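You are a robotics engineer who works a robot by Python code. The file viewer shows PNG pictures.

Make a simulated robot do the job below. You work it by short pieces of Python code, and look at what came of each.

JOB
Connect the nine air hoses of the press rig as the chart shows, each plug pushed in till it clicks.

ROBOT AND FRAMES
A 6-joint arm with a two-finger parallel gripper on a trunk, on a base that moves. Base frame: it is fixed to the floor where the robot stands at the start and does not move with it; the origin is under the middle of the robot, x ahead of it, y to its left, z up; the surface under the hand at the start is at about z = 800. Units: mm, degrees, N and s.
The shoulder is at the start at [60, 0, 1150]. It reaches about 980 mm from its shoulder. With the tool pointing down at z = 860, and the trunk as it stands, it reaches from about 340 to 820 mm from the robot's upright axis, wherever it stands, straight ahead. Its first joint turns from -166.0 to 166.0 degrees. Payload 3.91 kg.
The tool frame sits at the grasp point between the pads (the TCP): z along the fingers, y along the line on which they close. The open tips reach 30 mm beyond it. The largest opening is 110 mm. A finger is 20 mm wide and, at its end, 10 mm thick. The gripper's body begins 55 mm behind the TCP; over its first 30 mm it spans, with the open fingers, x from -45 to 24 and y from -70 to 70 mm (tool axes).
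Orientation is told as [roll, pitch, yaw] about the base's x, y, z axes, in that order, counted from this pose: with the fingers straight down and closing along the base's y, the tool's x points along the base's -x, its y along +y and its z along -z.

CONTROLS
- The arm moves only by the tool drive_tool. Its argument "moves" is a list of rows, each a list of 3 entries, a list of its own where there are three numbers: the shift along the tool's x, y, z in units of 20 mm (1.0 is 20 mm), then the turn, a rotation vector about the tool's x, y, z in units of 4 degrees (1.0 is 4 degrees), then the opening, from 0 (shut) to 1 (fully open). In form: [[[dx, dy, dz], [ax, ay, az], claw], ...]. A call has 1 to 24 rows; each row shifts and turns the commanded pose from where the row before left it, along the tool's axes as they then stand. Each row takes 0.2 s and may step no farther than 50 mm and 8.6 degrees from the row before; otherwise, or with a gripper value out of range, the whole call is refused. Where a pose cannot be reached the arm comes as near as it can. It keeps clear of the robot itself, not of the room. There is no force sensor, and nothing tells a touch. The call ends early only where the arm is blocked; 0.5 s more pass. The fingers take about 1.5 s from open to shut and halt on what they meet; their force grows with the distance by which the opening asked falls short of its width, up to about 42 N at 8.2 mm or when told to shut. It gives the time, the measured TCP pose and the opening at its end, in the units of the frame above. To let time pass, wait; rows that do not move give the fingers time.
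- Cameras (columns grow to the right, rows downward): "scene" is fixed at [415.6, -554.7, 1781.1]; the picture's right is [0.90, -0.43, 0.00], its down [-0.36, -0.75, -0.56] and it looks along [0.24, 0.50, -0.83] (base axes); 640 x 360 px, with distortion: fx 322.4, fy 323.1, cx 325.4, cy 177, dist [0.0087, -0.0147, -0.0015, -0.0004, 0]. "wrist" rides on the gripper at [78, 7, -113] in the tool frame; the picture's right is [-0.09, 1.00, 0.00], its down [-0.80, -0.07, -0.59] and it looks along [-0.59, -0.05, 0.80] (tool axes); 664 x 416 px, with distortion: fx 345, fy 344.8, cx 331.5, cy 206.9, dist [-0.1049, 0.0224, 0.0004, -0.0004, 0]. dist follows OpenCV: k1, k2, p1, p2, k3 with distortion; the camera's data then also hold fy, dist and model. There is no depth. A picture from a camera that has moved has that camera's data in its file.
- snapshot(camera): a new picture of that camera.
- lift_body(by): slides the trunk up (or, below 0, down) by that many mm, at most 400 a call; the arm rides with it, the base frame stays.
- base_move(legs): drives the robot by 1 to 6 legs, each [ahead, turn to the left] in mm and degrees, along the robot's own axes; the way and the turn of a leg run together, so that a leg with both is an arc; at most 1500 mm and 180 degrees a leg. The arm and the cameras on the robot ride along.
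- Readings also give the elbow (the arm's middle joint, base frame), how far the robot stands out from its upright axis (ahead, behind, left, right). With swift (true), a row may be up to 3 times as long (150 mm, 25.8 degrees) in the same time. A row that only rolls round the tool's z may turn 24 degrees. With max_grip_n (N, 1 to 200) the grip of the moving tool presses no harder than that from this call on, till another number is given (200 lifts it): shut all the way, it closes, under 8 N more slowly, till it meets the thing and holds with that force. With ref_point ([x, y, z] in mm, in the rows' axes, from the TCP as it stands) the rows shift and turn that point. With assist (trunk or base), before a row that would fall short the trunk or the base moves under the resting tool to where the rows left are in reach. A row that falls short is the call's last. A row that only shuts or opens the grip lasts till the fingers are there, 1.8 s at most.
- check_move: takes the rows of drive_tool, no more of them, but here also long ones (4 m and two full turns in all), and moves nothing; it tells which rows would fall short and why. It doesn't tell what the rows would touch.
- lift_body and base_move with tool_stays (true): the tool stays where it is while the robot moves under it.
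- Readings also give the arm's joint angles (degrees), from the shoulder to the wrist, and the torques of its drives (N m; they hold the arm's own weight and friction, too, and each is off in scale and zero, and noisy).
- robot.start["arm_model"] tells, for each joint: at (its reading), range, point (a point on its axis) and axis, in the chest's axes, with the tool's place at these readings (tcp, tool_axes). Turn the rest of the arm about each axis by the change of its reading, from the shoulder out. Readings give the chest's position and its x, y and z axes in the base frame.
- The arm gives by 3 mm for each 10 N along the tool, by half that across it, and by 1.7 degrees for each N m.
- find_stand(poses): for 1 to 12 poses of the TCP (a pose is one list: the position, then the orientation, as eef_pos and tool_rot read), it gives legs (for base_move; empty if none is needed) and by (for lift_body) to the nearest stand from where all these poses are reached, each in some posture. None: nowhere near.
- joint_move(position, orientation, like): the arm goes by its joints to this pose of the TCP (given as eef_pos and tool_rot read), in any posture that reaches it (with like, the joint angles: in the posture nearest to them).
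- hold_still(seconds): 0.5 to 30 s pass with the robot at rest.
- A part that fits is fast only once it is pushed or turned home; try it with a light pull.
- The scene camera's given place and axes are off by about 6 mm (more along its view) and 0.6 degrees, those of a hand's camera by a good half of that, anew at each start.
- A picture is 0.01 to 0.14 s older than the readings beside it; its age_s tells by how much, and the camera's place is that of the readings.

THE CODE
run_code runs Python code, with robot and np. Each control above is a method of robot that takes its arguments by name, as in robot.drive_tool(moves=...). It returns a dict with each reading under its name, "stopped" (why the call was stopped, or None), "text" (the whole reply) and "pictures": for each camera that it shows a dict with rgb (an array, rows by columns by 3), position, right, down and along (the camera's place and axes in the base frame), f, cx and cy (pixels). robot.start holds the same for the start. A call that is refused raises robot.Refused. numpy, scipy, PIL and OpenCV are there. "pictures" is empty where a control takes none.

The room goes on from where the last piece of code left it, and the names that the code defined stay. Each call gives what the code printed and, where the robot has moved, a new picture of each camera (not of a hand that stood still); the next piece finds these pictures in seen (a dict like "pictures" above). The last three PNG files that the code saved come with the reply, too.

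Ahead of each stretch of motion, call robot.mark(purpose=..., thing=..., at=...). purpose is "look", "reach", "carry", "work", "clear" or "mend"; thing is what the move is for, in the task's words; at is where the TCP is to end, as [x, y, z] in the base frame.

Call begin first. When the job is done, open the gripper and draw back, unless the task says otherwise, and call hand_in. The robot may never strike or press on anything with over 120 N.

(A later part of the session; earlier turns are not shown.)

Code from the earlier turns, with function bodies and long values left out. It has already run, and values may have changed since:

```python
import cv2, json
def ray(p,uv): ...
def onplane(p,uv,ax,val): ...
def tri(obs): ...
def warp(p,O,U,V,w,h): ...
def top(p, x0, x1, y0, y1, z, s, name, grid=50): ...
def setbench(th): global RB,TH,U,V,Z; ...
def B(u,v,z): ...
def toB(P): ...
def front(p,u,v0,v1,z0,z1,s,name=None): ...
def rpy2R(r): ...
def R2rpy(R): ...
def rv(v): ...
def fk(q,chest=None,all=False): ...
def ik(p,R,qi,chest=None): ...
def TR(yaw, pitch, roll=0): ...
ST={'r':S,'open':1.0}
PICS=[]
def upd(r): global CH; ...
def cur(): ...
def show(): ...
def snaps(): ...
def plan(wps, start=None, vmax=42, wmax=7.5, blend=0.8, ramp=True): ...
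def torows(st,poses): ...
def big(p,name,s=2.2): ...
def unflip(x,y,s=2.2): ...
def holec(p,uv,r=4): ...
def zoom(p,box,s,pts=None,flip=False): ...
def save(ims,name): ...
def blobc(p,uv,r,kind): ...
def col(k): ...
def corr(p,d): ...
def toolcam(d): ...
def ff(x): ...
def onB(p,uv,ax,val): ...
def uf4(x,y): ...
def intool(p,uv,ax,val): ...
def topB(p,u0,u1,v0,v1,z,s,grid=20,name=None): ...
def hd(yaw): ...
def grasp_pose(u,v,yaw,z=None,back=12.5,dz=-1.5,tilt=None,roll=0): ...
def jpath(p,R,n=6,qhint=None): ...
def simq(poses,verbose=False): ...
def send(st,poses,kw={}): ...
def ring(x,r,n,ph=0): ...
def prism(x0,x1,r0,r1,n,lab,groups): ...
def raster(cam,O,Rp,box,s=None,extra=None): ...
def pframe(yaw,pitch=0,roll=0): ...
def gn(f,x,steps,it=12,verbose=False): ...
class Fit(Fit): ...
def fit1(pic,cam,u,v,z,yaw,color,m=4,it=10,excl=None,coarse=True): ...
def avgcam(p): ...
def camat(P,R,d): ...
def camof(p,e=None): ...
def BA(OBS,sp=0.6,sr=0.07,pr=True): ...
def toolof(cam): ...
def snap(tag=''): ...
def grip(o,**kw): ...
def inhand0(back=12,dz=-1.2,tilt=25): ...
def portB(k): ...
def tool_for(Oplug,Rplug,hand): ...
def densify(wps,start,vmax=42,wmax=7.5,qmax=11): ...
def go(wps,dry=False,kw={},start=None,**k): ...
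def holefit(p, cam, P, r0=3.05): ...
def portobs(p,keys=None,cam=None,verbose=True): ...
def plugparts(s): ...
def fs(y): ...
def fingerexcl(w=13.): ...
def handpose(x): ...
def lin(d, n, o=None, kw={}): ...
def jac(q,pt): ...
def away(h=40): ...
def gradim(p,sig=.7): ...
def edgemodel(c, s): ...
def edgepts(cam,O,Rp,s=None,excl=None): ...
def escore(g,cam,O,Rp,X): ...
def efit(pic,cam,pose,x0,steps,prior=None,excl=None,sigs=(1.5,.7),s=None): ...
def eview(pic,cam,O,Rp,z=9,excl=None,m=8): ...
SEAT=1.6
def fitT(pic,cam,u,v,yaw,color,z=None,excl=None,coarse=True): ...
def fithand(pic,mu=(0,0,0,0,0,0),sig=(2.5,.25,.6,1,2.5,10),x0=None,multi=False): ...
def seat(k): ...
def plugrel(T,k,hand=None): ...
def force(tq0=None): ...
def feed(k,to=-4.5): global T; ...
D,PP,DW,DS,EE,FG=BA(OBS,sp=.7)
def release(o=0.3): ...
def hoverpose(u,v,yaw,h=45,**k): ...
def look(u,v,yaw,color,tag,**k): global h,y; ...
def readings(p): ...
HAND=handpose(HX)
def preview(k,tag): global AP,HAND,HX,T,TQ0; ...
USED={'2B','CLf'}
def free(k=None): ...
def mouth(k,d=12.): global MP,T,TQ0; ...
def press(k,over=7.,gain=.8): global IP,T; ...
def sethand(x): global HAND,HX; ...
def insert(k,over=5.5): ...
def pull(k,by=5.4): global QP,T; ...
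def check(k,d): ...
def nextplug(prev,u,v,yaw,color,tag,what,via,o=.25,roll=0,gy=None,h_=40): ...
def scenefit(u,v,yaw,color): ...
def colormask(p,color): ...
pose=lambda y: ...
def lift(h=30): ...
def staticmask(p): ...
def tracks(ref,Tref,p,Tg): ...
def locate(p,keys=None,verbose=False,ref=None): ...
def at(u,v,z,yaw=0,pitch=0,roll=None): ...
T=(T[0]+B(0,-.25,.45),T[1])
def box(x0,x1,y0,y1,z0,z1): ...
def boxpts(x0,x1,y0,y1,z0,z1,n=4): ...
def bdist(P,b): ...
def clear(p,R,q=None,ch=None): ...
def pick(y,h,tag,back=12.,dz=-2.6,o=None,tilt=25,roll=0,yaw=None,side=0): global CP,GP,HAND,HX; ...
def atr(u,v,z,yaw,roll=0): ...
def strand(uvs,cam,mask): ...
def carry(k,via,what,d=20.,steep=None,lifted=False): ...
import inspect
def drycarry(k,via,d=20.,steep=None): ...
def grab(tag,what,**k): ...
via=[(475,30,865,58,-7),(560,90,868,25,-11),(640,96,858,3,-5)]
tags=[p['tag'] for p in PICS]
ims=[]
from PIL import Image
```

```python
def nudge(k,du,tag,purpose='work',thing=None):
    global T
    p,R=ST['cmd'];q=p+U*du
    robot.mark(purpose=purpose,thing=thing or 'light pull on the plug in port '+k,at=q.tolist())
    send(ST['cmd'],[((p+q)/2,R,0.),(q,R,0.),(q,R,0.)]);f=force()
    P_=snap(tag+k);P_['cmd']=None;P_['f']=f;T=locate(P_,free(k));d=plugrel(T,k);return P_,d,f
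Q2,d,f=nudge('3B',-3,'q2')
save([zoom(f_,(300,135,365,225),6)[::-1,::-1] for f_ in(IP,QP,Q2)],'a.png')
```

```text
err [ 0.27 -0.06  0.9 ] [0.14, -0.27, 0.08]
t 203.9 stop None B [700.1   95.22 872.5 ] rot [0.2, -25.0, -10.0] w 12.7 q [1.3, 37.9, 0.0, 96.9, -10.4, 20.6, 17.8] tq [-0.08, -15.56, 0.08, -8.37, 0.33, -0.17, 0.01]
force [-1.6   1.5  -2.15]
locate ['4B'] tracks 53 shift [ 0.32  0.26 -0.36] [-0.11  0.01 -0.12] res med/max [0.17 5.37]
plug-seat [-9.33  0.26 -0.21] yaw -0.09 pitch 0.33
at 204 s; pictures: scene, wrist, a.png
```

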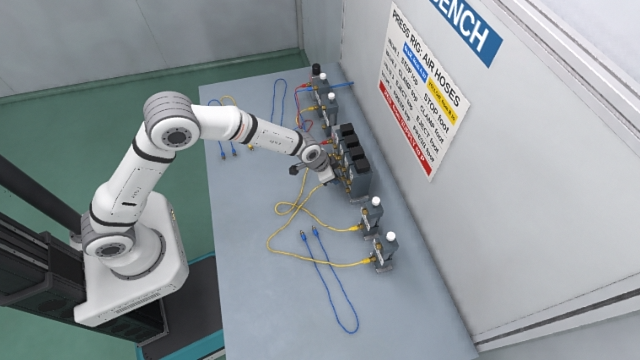

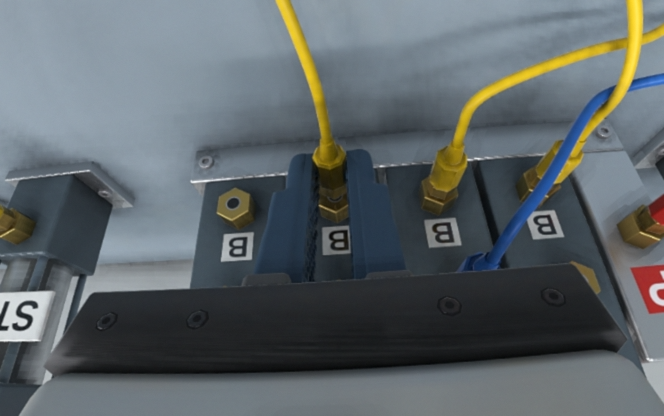

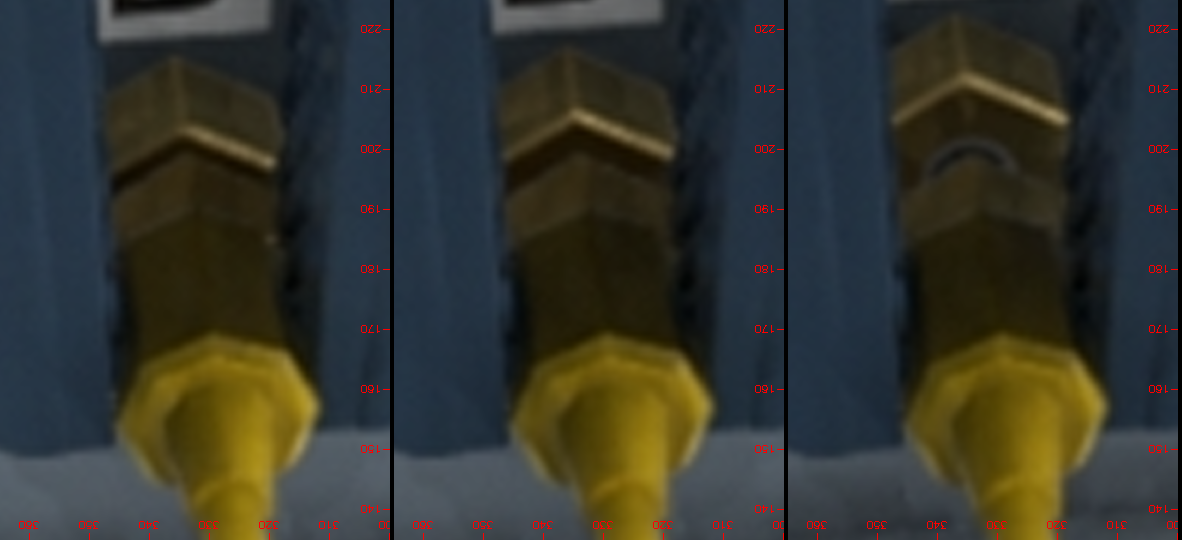

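```python
k='3B';sb=seat(k)
robot.mark(purpose='mend',thing='lift the freed plug clear of port 3B and press it home again',at=at(*sb)[0].tolist())
send(T,[(*at(sb[0]-x,sb[1],sb[2]),0.) for x in (12,16,18,16,13,12)])
MP=snap('m2'+k);T=locate(MP,free(k));TQ0=ST['r']['joint torques'];d=plugrel(T,k)
if max(abs(d[1]),abs(d[2]))>1.5: d=mouth(k,11.5)
d,f=press(k,9.)
```

```text
err [ 0.19  0.88 -1.33] [0.26, 0.42, 0.18]
t 205.1 stop None B [697.48  96.28 871.5 ] rot [0.2, -24.3, -9.9] w 12.7 q [1.4, 37.8, 0.0, 97.1, -9.0, 21.2, 16.2] tq [1.2, -16.6, -0.12, -10.21, 0.19, -0.62, 0.03]
locate ['4B'] tracks 57 shift [-0.64 -0.1  -0.26] [0.02 0.05 0.03] res med/max [0.16 5.68]
plug-seat [-12.78   0.8   -1.46] yaw 0.16 pitch -0.36
err [-9.79 -0.18  1.27] [0.29, 1.12, 0.24]
t 207.2 stop None B [708.5   95.38 873.3 ] rot [0.1, -23.6, -9.8] w 12.7 q [1.6, 39.5, 0.0, 93.5, -7.8, 24.0, 14.7] tq [3.32, -19.29, -0.05, -22.12, -0.51, -5.72, 0.08]
force [26.51  0.03 -1.13]
locate ['4B'] tracks 51 shift [0.48 0.35 0.36] [-0.13  0.02 -0.12] res med/max [0.28 6.81]
plug-seat [-1.33  0.22 -0.07] yaw 0.12 pitch -1.21
at 207 s; pictures: scene, wrist, a.png
```

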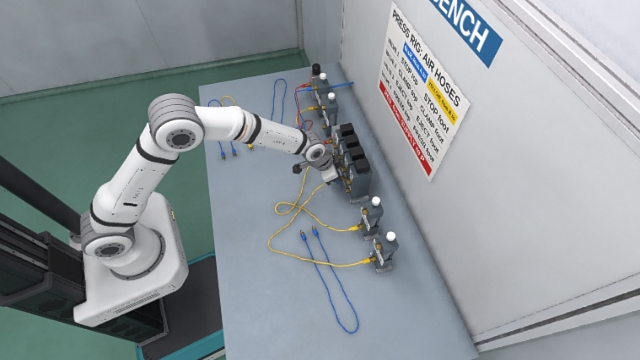

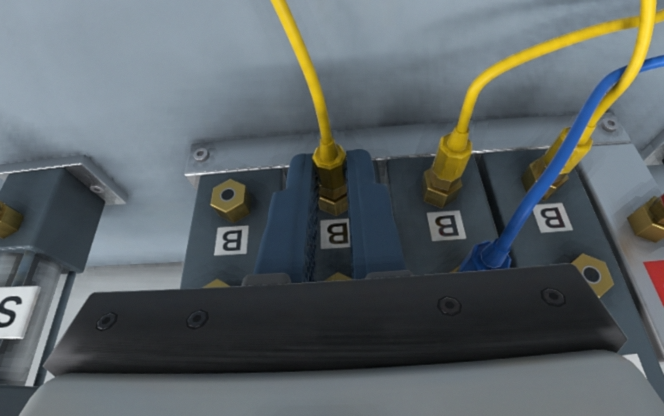

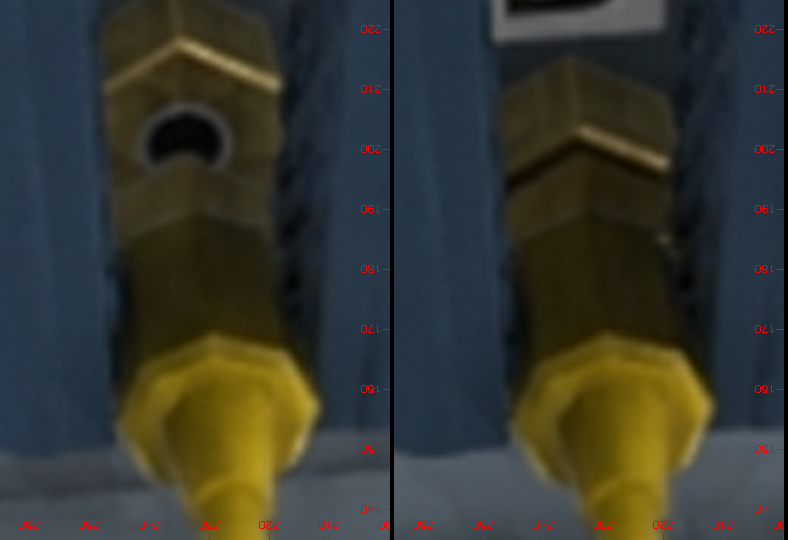

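```python
d1=d;d2,f2=pull('3B',6.4)
```

```text
err [ 3.46 -1.11  1.77] [0.07, -0.67, 0.28]
t 208.1 stop None B [705.52  94.45 873.2 ] rot [0.2, -25.4, -9.8] w 12.7 q [1.5, 38.3, 0.0, 96.1, -9.7, 20.6, 16.7] tq [0.7, -16.32, -0.02, -5.95, 0.27, 1.63, 0.05]
force [-12.13  -0.87   2.37]
locate ['4B'] tracks 48 shift [ 0.4   0.8  -0.14] [-0.03  0.06 -0.02] res med/max [0.26 7.13]
plug-seat [-3.37  0.2  -0.15] yaw 0.21 pitch 0.59
at 208 s; pictures: scene, wrist, a.png
```

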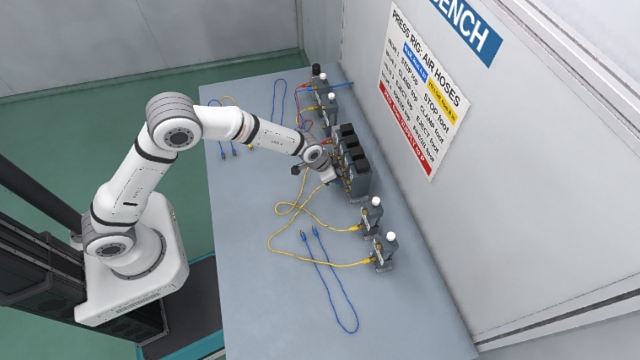

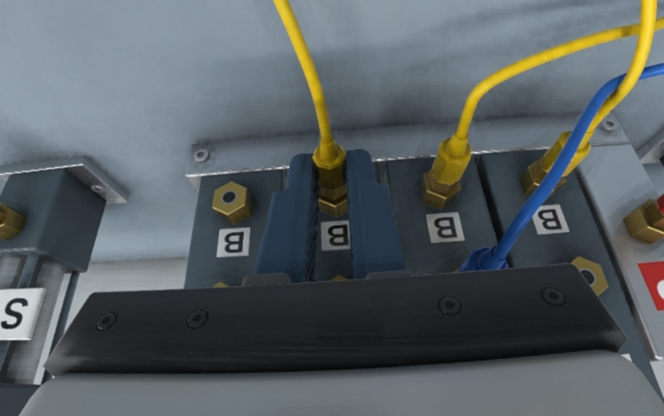

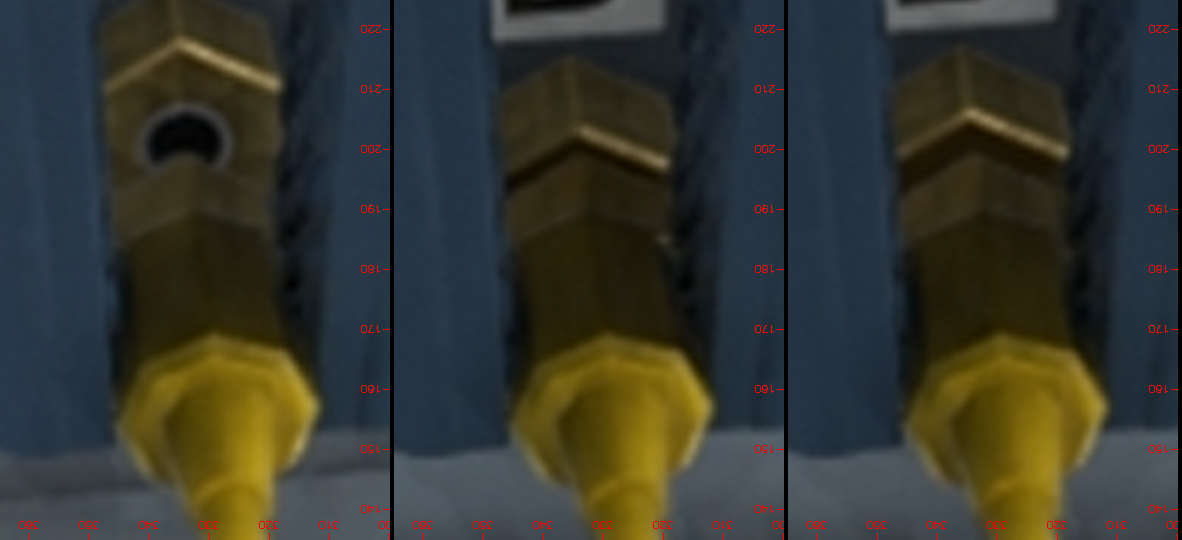

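```python
PD={p['tag']:p for p in PICS}
def crop(p,box,s=8,g=1.5):
    x0,y0,x1,y1=box;a=p['rgb'][y0:y1,x0:x1].astype(float);a=np.clip(a*g,0,255).astype(np.uint8)
    return cv2.resize(a,None,fx=s,fy=s,interpolation=cv2.INTER_CUBIC)
save([crop(PD['qEJf'],(520,120,610,210),5),crop(PD['pre3B'],(0,185,90,275),5),crop(PD['pre3B'],(574,180,664,270),5)],'a.png')
save([crop(PD['hEJf'],(0,220,90,310),5),crop(QP,(400,130,490,220),5),crop(PD['q1B'],(170,140,260,230),5)],'b.png')
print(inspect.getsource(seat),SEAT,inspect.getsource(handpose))
```

```text
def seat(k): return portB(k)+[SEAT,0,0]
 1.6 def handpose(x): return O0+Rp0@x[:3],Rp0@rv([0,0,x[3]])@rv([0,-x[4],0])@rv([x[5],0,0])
at 208 s; pictures: a.png, b.png
```

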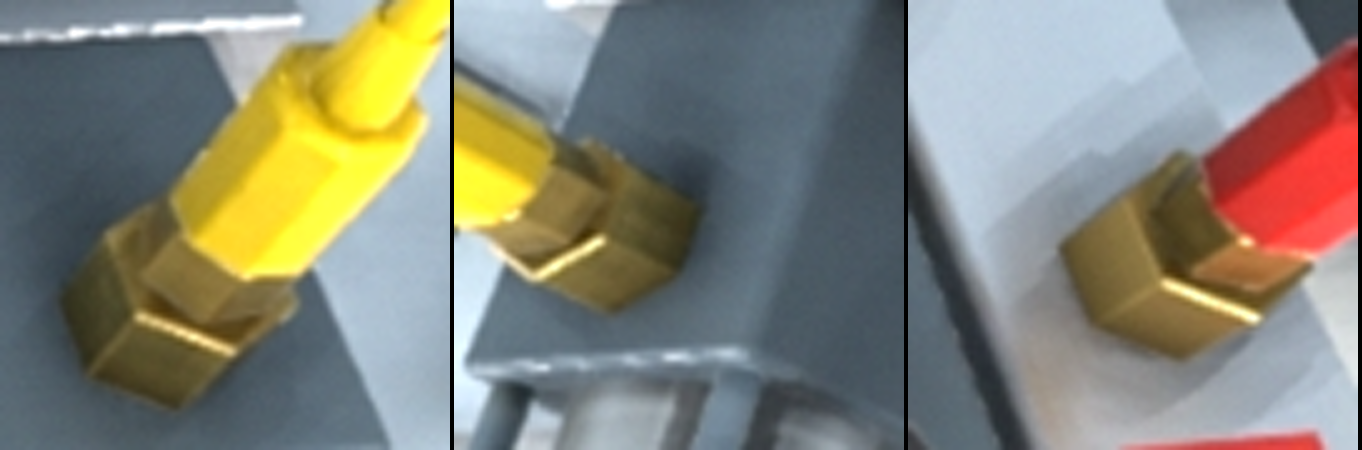

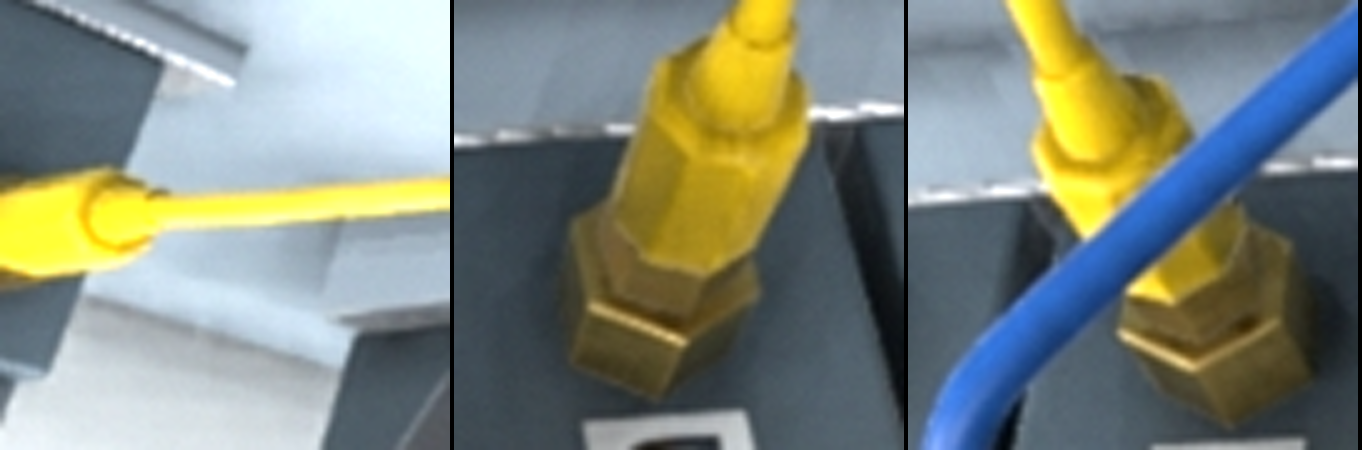

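```python
k='3B';sb=seat(k);IP26=IP
robot.mark(purpose='mend',thing='lift the freed plug clear of port 3B and press it home again',at=at(*sb)[0].tolist())
send(T,[(*at(sb[0]-x,sb[1],sb[2]),0.) for x in (8,12,16,18,16,13,12)])
MP=snap('m3'+k);T=locate(MP,free(k));TQ0=ST['r']['joint torques'];d=plugrel(T,k)
if max(abs(d[1]),abs(d[2]))>1.6: d=mouth(k,11.5)
robot.mark(purpose='work',thing='push the plug into port '+k,at=at(*sb)[0].tolist())
e=toB(T[0]+T[1]@HAND[0])-sb;o=e*.2
xs=[e[0]+.7,-10,-8,-5.5,-2.5,1,4.5,8,11,14,14,14]
send(T,[(*at(sb[0]+x,sb[1]+o[1],sb[2]+o[2]-(.5 if x>0 else 0),0,max(0,x)*.08),0.) for x in xs]);f=force()
IP=snap('i3'+k);IP['cmd']=None;T=locate(IP,free(k));d=plugrel(T,k)
save([zoom(f_,(300,135,365,225),6)[::-1,::-1] for f_ in(MP,IP26,IP)],'a.png')
```

```text
err [-2.82 -0.46  0.17] [0.08, 0.45, -0.2]
t 209.8 stop None B [694.47  94.93 873.  ] rot [0.0, -24.3, -10.2] w 12.7 q [1.3, 37.5, 0.0, 97.5, -10.3, 21.3, 17.9] tq [1.29, -16.47, 0.02, -10.55, 0.18, -0.52, 0.03]
locate ['4B'] tracks 60 shift [-0.47 -0.04 -0.15] [-0.11  0.06 -0.16] res med/max [0.14 3.45]
plug-seat [-14.76  -0.32  -0.69] yaw -0.32 pitch -0.35
err [-14.32  -0.05   2.38] [0.5, 2.33, 0.24]
t 212.3 stop None B [708.52  95.28 874.1 ] rot [0.1, -23.5, -9.8] w 12.7 q [1.6, 39.7, 0.0, 93.1, -7.9, 24.2, 14.7] tq [3.77, -19.42, -0.02, -27.22, -0.7, -8.51, 0.05]
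force [41.51  1.51 -4.24]
locate ['4B'] tracks 51 shift [ 0.66  0.67 -0.42] [-0.15  0.03  0.02] res med/max [0.33 8.07]
plug-seat [-1.17  0.19 -0.17] yaw 0.22 pitch -1.27
at 212 s; pictures: scene, wrist, a.png
```

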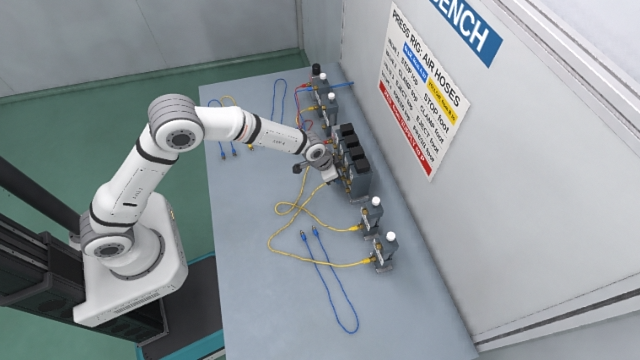

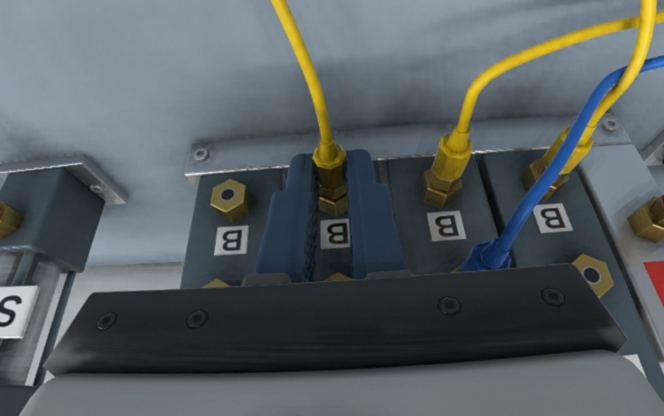

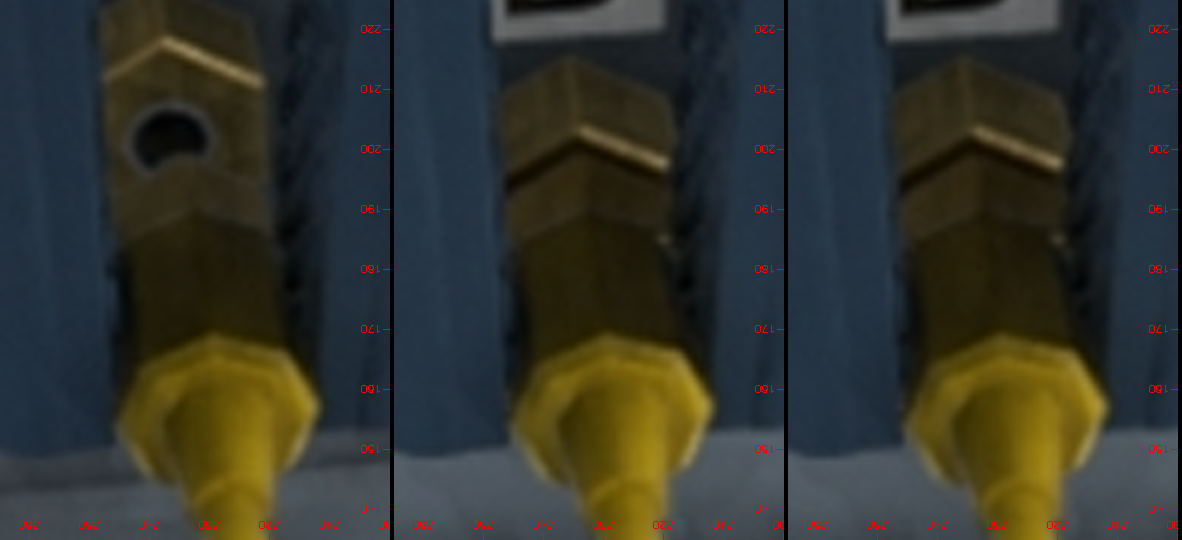

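```python
def pull(k,by=3.6):
    global T,QP
    p,R=ST['cmd'];sb=seat(k);e=toB(T[0]+T[1]@HAND[0])-sb;c=toB(p+R@HAND[0])-sb
    q,R2=at(sb[0]+e[0]-by,sb[1]+c[1],sb[2]+c[2]-.3)
    robot.mark(purpose='work',thing='light pull on the plug in port '+k,at=q.tolist())
    send(ST['cmd'],[((p+q)/2,R2,0.),(q+.6*U,R2,0.),(q,R2,0.),(q,R2,0.)]);f=force()
    QP=snap('q'+k);QP['cmd']=None;T=locate(QP,free(k));d=plugrel(T,k)
    save([zoom(f_,(300,135,365,225),6)[::-1,::-1] for f_ in(MP,IP,QP)],'a.png');return d,f
def check(k,d):
    global T,QP
    d2,f=pull(k)
    if f[0]>-4.5 and abs(d2[0]-d[0])<.8:
        QP,d2,f=nudge(k,-min(2.2,(f[0]+7)/2.8),'qq')
        save([zoom(f_,(300,135,365,225),6)[::-1,::-1] for f_ in(MP,IP,QP)],'a.png')
    ok=f[0]<-4 and abs(d2[0]-d[0])<.9
    print('HOLDS' if ok else 'NOT SURE',k)
    if ok: USED.add(k)
    return ok
check('3B',d)
```

```text
err [ 3.54 -0.85  1.41] [0.37, -0.52, 0.31]
t 213.2 stop None B [708.05  94.49 873.3 ] rot [0.5, -25.2, -9.9] w 12.7 q [1.6, 38.5, 0.0, 95.5, -8.6, 21.1, 15.4] tq [1.58, -16.51, -0.05, -5.78, 0.11, 1.49, 0.09]
force [-11.1   -1.91   2.14]
locate ['4B'] tracks 47 shift [-0.5   0.99 -0.61] [-0.14  0.04 -0.02] res med/max [0.32 3.76]
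plug-seat [-1.37  0.19 -0.13] yaw 0.34 pitch 0.37
HOLDS 3B
at 213 s; pictures: scene, wrist, a.png
```

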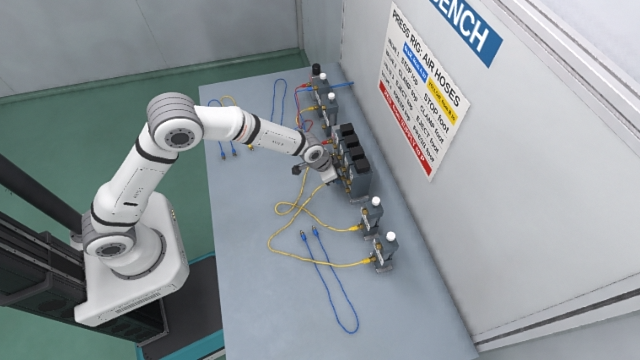

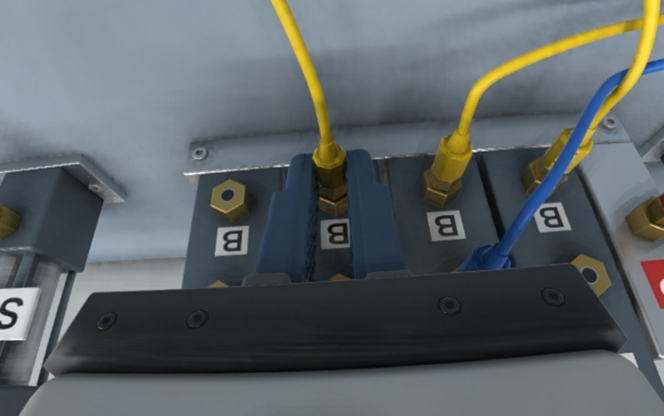

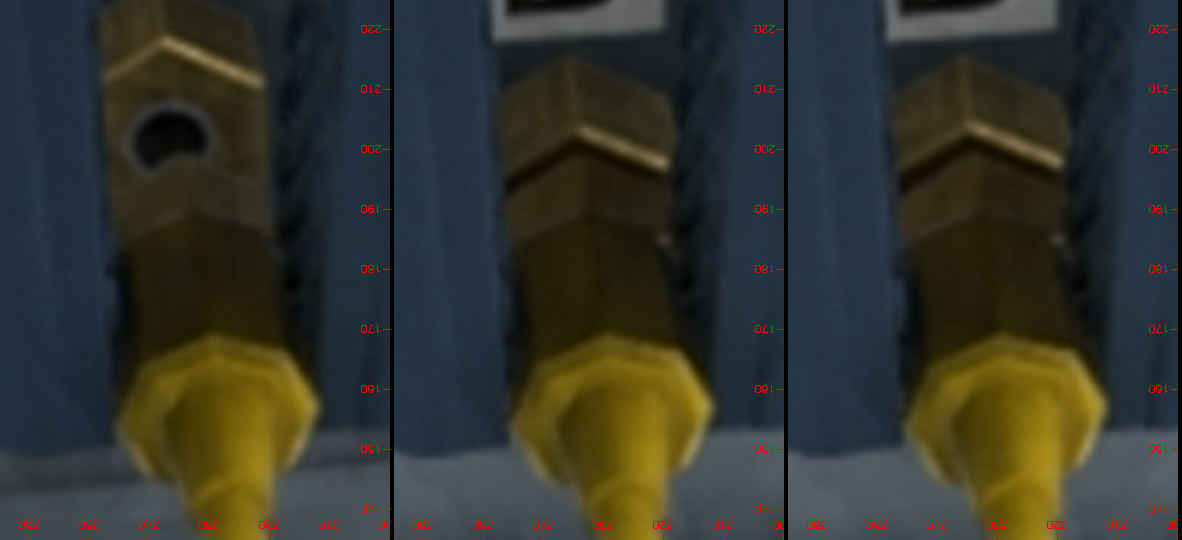

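```python
pull.__defaults__=(3.0,)
f=np.array([449.5,344,-73.6])
nextplug('3B',f[0],f[1],f[2],'yellow','4B','first plug of the left yellow hose',[(590,190,945,-38,20)],o=.25)
```

```text
n 18 maxerr 0.0 min [-41.96  27.1   93.82 -28.34  21.1   15.4 ] max [  1.6   39.93 102.61  -8.6   64.1  138.97] step 10.5
err [-0.24 -2.5   0.95] [0.06, 0.35, 0.4]
t 214.1 stop None B [707.52  92.87 873.5 ] rot [0.0, -24.4, -9.6] w 27.4 q [1.7, 38.6, 0.0, 95.1, -8.8, 22.2, 15.3] tq [0.54, -16.79, 0.1, -10.93, 0.05, -0.51, 0.1]
n 18 maxerr 0.0 min [-41.94  27.36  93.22 -28.19  22.19  15.3 ] max [  1.7   40.18 102.12  -8.8   64.44 138.76] step 10.5
err [-0.47 -0.66 -0.57] [0.18, 0.2, 0.32]
t 218.1 stop None B [437.56 382.29 866.1 ] rot [-0.2, -24.8, -83.2] w 27.4 q [-41.8, 39.9, 0.0, 93.9, -22.5, 63.1, 138.3] tq [1.28, -17.2, -0.07, -9.22, -0.03, 0.26, 0.0]
plug [449.53 344.7  -73.4   -0.41] 1.55
cam [437.44 383.54 868.  ] eef [437.56 382.29 866.1 ] cmd [438.04 382.95 866.67] fk [437.09 381.08 866.5 ]
at 218 s; pictures: scene, wrist, b.png, a.png
```

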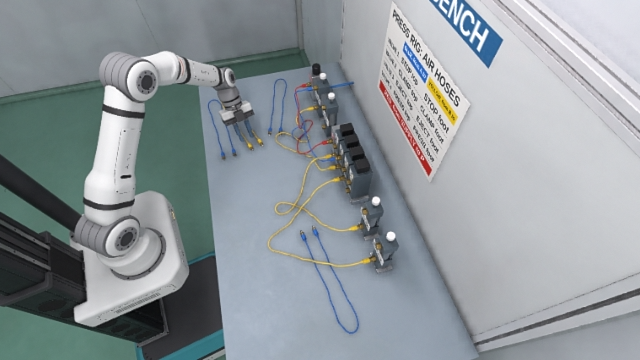

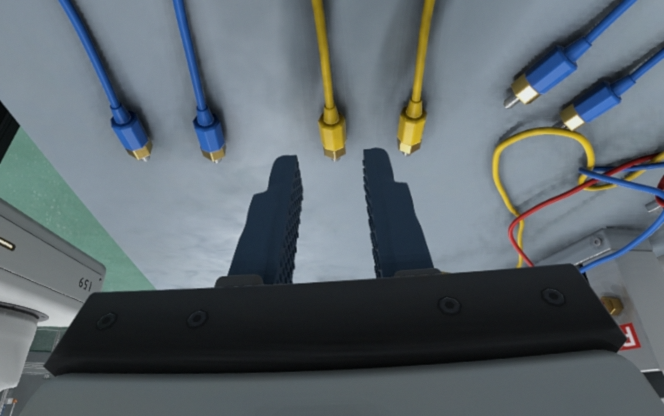

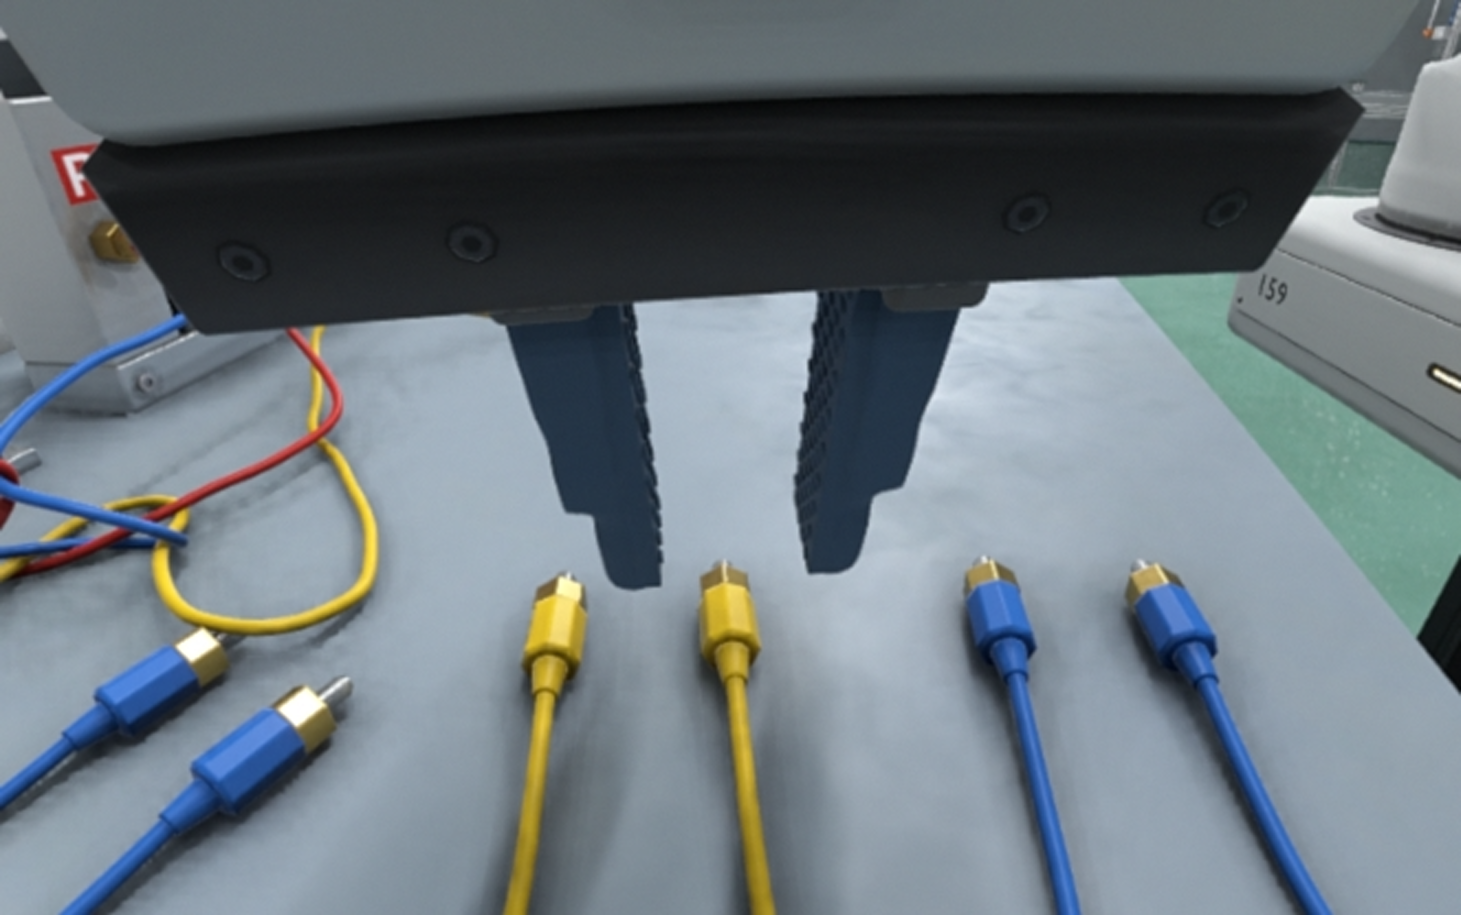

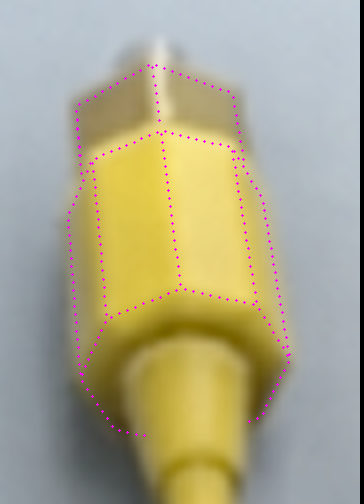

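```python
im=grab('4B','first plug of the left yellow hose')
via=[(478,200,860,-70,-3),(555,80,872,-35,-9),(640,46,864,-4,-5)]
drycarry('4B',via)
```

```text
[('rail/PR', 247.0), ('white/PR', 247.2), ('white/CL', 248.8), ('rail/CL', 250.9), ('fing/PR', 263.8), ('white/CLk', 264.3)]
n 6 maxerr 0.0 min [-41.8   39.9   93.74 -24.31  58.43 138.3 ] max [-40.55  42.52  96.05 -22.5   63.1  139.92] step 1.4
err [-1.04 -0.95  1.88] [0.29, 0.12, -0.24]
t 220.2 stop None B [441.86 365.99 831.7 ] rot [-0.1, -24.7, -83.6] w 12.8 q [-40.3, 42.2, 0.0, 96.5, -24.0, 58.2, 139.8] tq [0.95, -16.62, 0.08, -8.5, 0.07, 0.46, 0.03]
cam [442.47 366.14 831.54] eef [441.86 365.99 831.7 ] cmd [442.9  366.94 829.82] fk [442.33 364.34 830.6 ]
dtq [-0.33  0.58  0.15  0.72  0.1   0.2   0.03]
hand [ 0.77 -0.05 -0.45  0.07  0.49 -2.83] 1.3
n 22 maxerr 0.0 min [-40.54  22.39  95.67 -29.58  18.03   6.83] max [  6.52  42.21 118.03  -3.93  59.72 139.8 ] step 10.9
end q [ 6.52 38.32  0.   95.67 -3.93 21.58  6.83] [('plug/valves', 0.0), ('tips/valves', 10.4), ('motor/valves', 12.9), ('fing/valves', 22.9), ('motor/sol', 26.1), ('rail/valves', 33.8)]
[('rail/PR', 247.0), ('rail/PR', 246.6), ('white/PR', 242.9), ('white/PR', 236.5), ('white/PR', 229.9), ('rail/Pblock', 223.5), ('rail/valves', 213.4), ('rail/valves', 201.9), ('rail/valves', 190.7), ('rail/valves', 181.4), ('rail/valves', 173.3), ('rail/valves', 164.3), ('motor/valves', 149.9), ('motor/valves', 133.5), ('motor/valves', 119.7), ('plug/valves', 104.3), ('plug/valves', 83.0), ('plug/valves', 55.6), ('plug/valves', 35.5), ('plug/valves', 18.5), ('plug/valves', 3.0), ('plug/valves', 0.0)]
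at 220 s; pictures: scene, wrist, b.png
```

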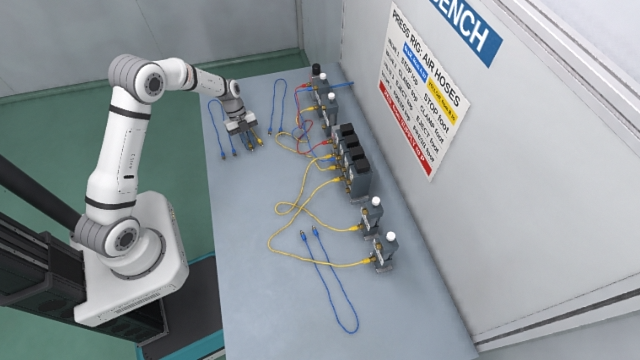

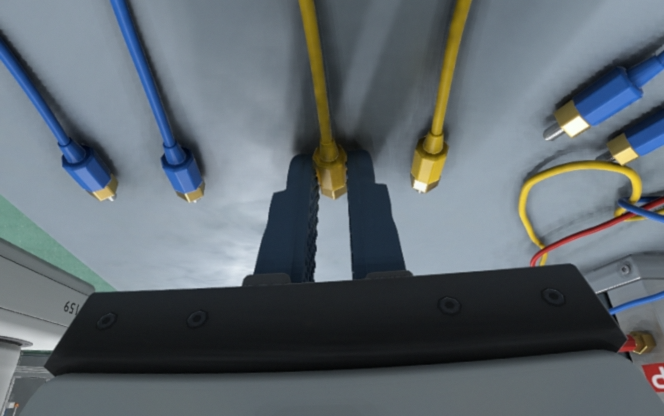

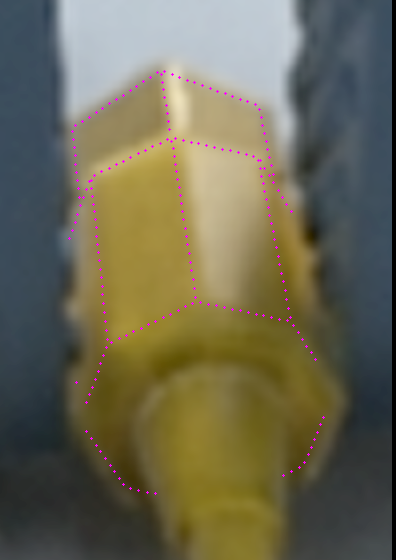

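```python
x=carry('4B',via,'yellow hose to V4 B')
```

```text
n 21 maxerr 0.0 min [-40.54  22.34  96.02 -29.65  17.9    7.52] max [  6.4   42.21 118.04  -4.49  59.77 139.8 ] step 11.0
err [-2.37 -0.98  1.55] [0.11, 0.09, -0.36]
t 224.9 stop None B [686.65  42.48 874.5 ] rot [0.1, -24.4, -10.4] w 12.8 q [6.7, 35.8, 0.0, 100.4, -4.7, 19.4, 7.8] tq [1.1, -16.73, -0.06, -10.45, 0.16, -0.57, 0.04]
4B [340.32 205.66] [ 1.22 -0.87] [  2.97   0.64 135.  ] True
locate ['4B'] tracks 0 shift [ 0.19 -0.67  0.36] [-0. -0. -0.] res med/max [0.01 0.01]
cam [685.92  41.42 872.26] eef [686.65  42.48 874.5 ] cmd [689.03  43.47 872.95] fk [687.    39.76 873.7 ]
hand now [ 0.27 -0.06 -0.42  0.25  0.43 -0.51] was [ 0.77  0.   -0.45  0.    0.49 -2.83] 1.34
plug-seat [-21.67  -1.78   0.61] yaw -0.24 pitch -0.08
at 225 s; pictures: scene, wrist, a.png, c.png
```

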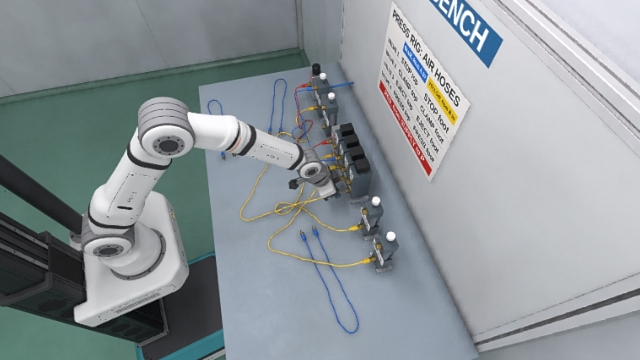

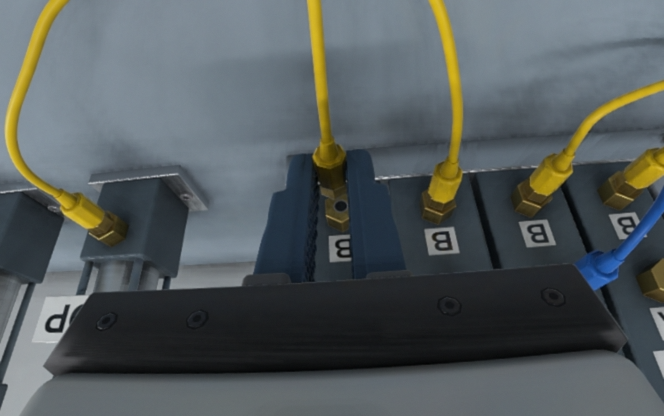

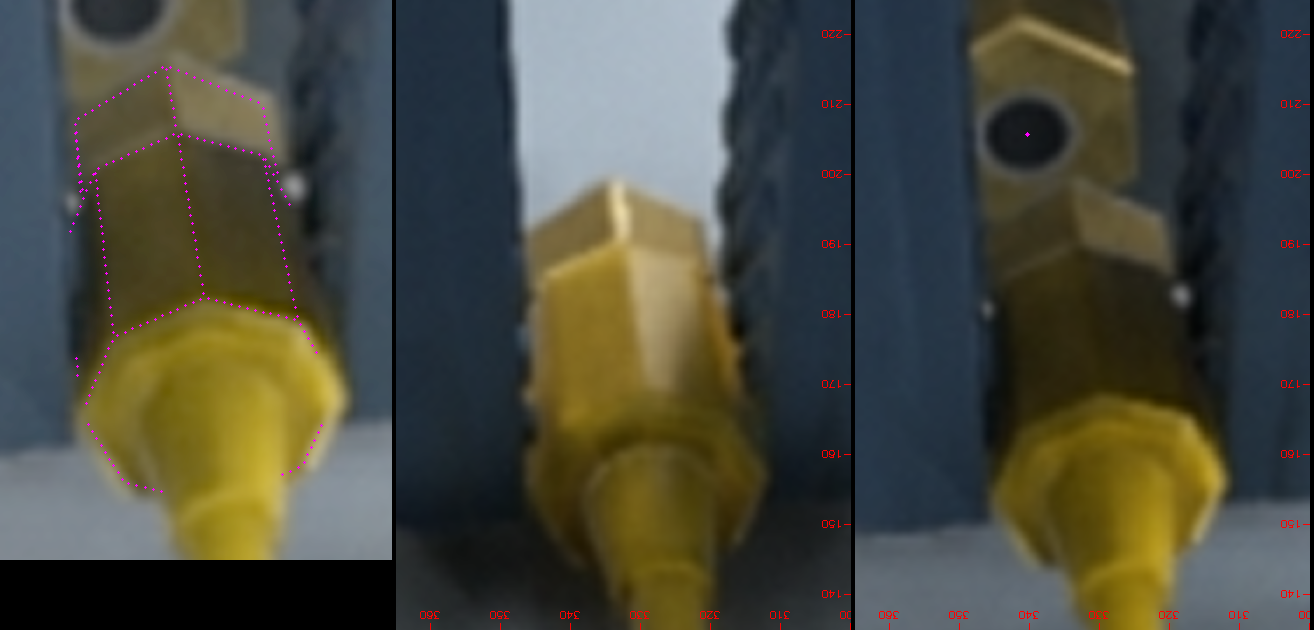

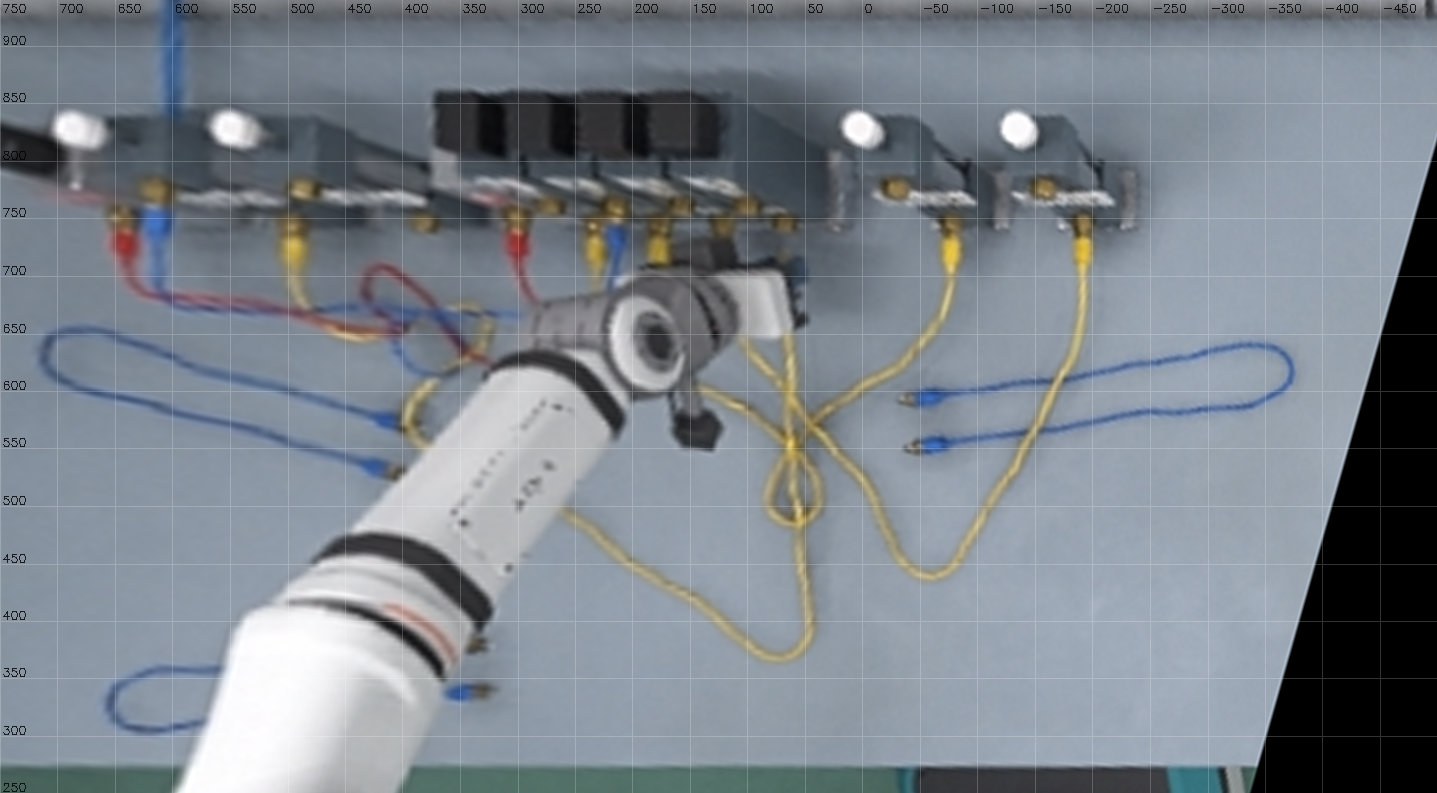

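```python
insert('4B')
```

```text
err [ 0.54 -0.68  0.15] [-0.09, 0.02, 0.16]
t 226.0 stop None B [697.57  42.78 873.1 ] rot [-0.1, -24.5, -9.8] w 12.8 q [6.6, 37.0, 0.0, 98.3, -3.9, 20.3, 6.6] tq [0.95, -16.49, -0.25, -9.67, 0.1, -0.72, 0.09]
locate [] tracks 57 shift [-0.18  0.14 -0.38] [ 0.03 -0.01  0.09] res med/max [0.21 3.06]
plug-seat [-12.06  -0.1   -0.36] yaw 0.20 pitch -0.07
err [-6.62  0.04  0.12] [0.14, 0.79, 0.0]
t 228.1 stop None B [707.9   43.49 872.5 ] rot [0.0, -23.7, -10.0] w 12.8 q [6.7, 38.7, 0.0, 94.9, -3.4, 22.8, 6.1] tq [1.0, -18.86, -0.01, -19.8, 0.11, -4.55, 0.05]
force [19.13  0.95  0.23]
locate [] tracks 56 shift [0.8  0.64 0.07] [ 0.06 -0.07  0.03] res med/max [0.41 3.81]
plug-seat [-0.44  0.31 -0.66] yaw 0.04 pitch -0.76
err [ 2.45 -0.14  0.72] [-0.03, -0.7, -0.06]
t 229.0 stop None B [708.04  43.31 872.8 ] rot [0.1, -25.2, -10.1] w 12.8 q [6.7, 38.1, 0.0, 96.5, -3.8, 20.3, 6.5] tq [1.03, -16.03, 0.05, -6.95, 0.22, 1.04, 0.03]
force [-8.85 -0.49  1.61]
locate [] tracks 56 shift [ 0.24  0.77 -0.43] [-0.01 -0.02  0.07] res med/max [0.34 4.58]
plug-seat [-0.48  0.23 -0.58] yaw 0.07 pitch 0.68
HOLDS 4B
at 229 s; pictures: scene, wrist, a.png
```

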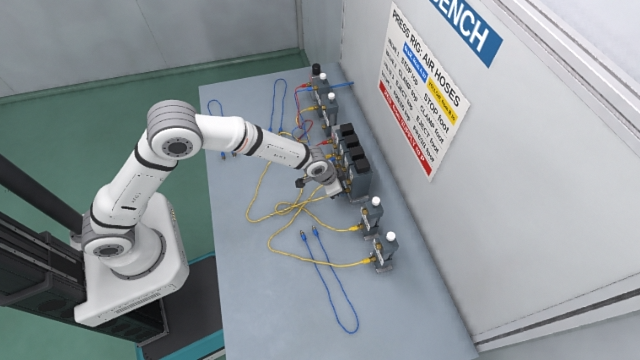

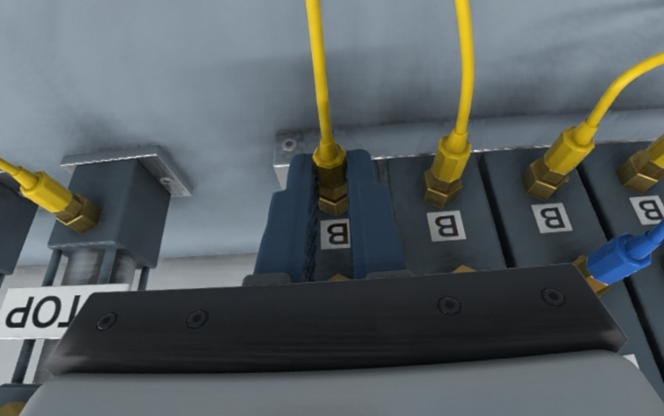

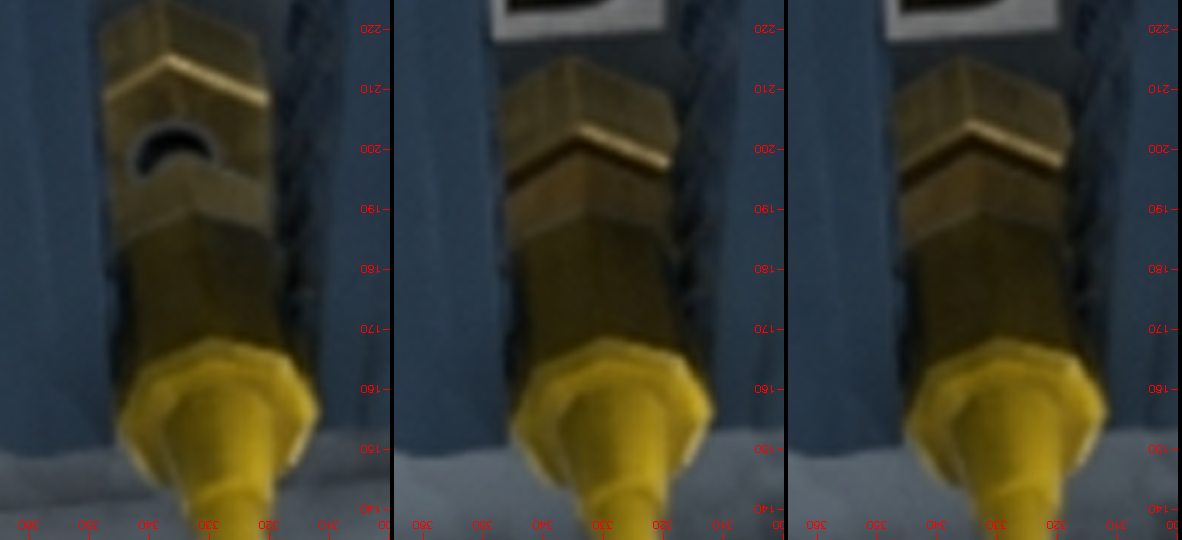

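```python
f=scenefit(592,-41,99,'blue')
nextplug('4B',f[0],f[1],f[2],'blue','EJt','first plug of the right blue hose',[(628,-20,935,45,20)],o=.22)
s=corr(snaps(),DS); topB(s,250,940,-500,750,806,1.15,50,'c.png')
```

```text
scene [592.64 -41.41  97.63] 4.8
n 20 maxerr 0.0 min [   6.5    28.11   92.88   -4.01   20.3  -131.15] max [ 27.88  40.33 102.78  29.27  61.44   6.91] step 11.1
err [-0.58 -1.21  0.82] [0.23, -0.24, 0.02]
t 229.7 stop None B [707.68  42.43 872.9 ] rot [0.3, -24.7, -10.1] w 23.8 q [6.7, 38.2, 0.0, 96.0, -3.2, 21.2, 6.1] tq [1.29, -16.66, 0.04, -10.82, 0.29, -0.56, 0.0]
n 20 maxerr 0.0 min [   6.59   28.23   92.63   -3.84   21.2  -131.1 ] max [ 27.93  40.45 102.58  29.2   61.6    6.66] step 11.1
err [-0.9  -1.62 -0.67] [0.11, 0.18, -0.05]
t 234.2 stop None B [597.13 -83.27 866.  ] rot [0.2, -25.1, 87.5] w 23.8 q [27.9, 40.4, 0.0, 93.0, 26.0, 60.7, -131.1] tq [0.87, -17.12, -0.16, -9.62, 0.52, 0.21, 0.06]
plug [592.91 -41.26  98.56  -4.06] 1.5
cam [598.21 -82.79 867.  ] eef [597.13 -83.27 866.  ] cmd [598.03 -81.65 866.67] fk [597.26 -82.96 867.14]
at 234 s; pictures: scene, wrist, b.png, a.png, c.png
```

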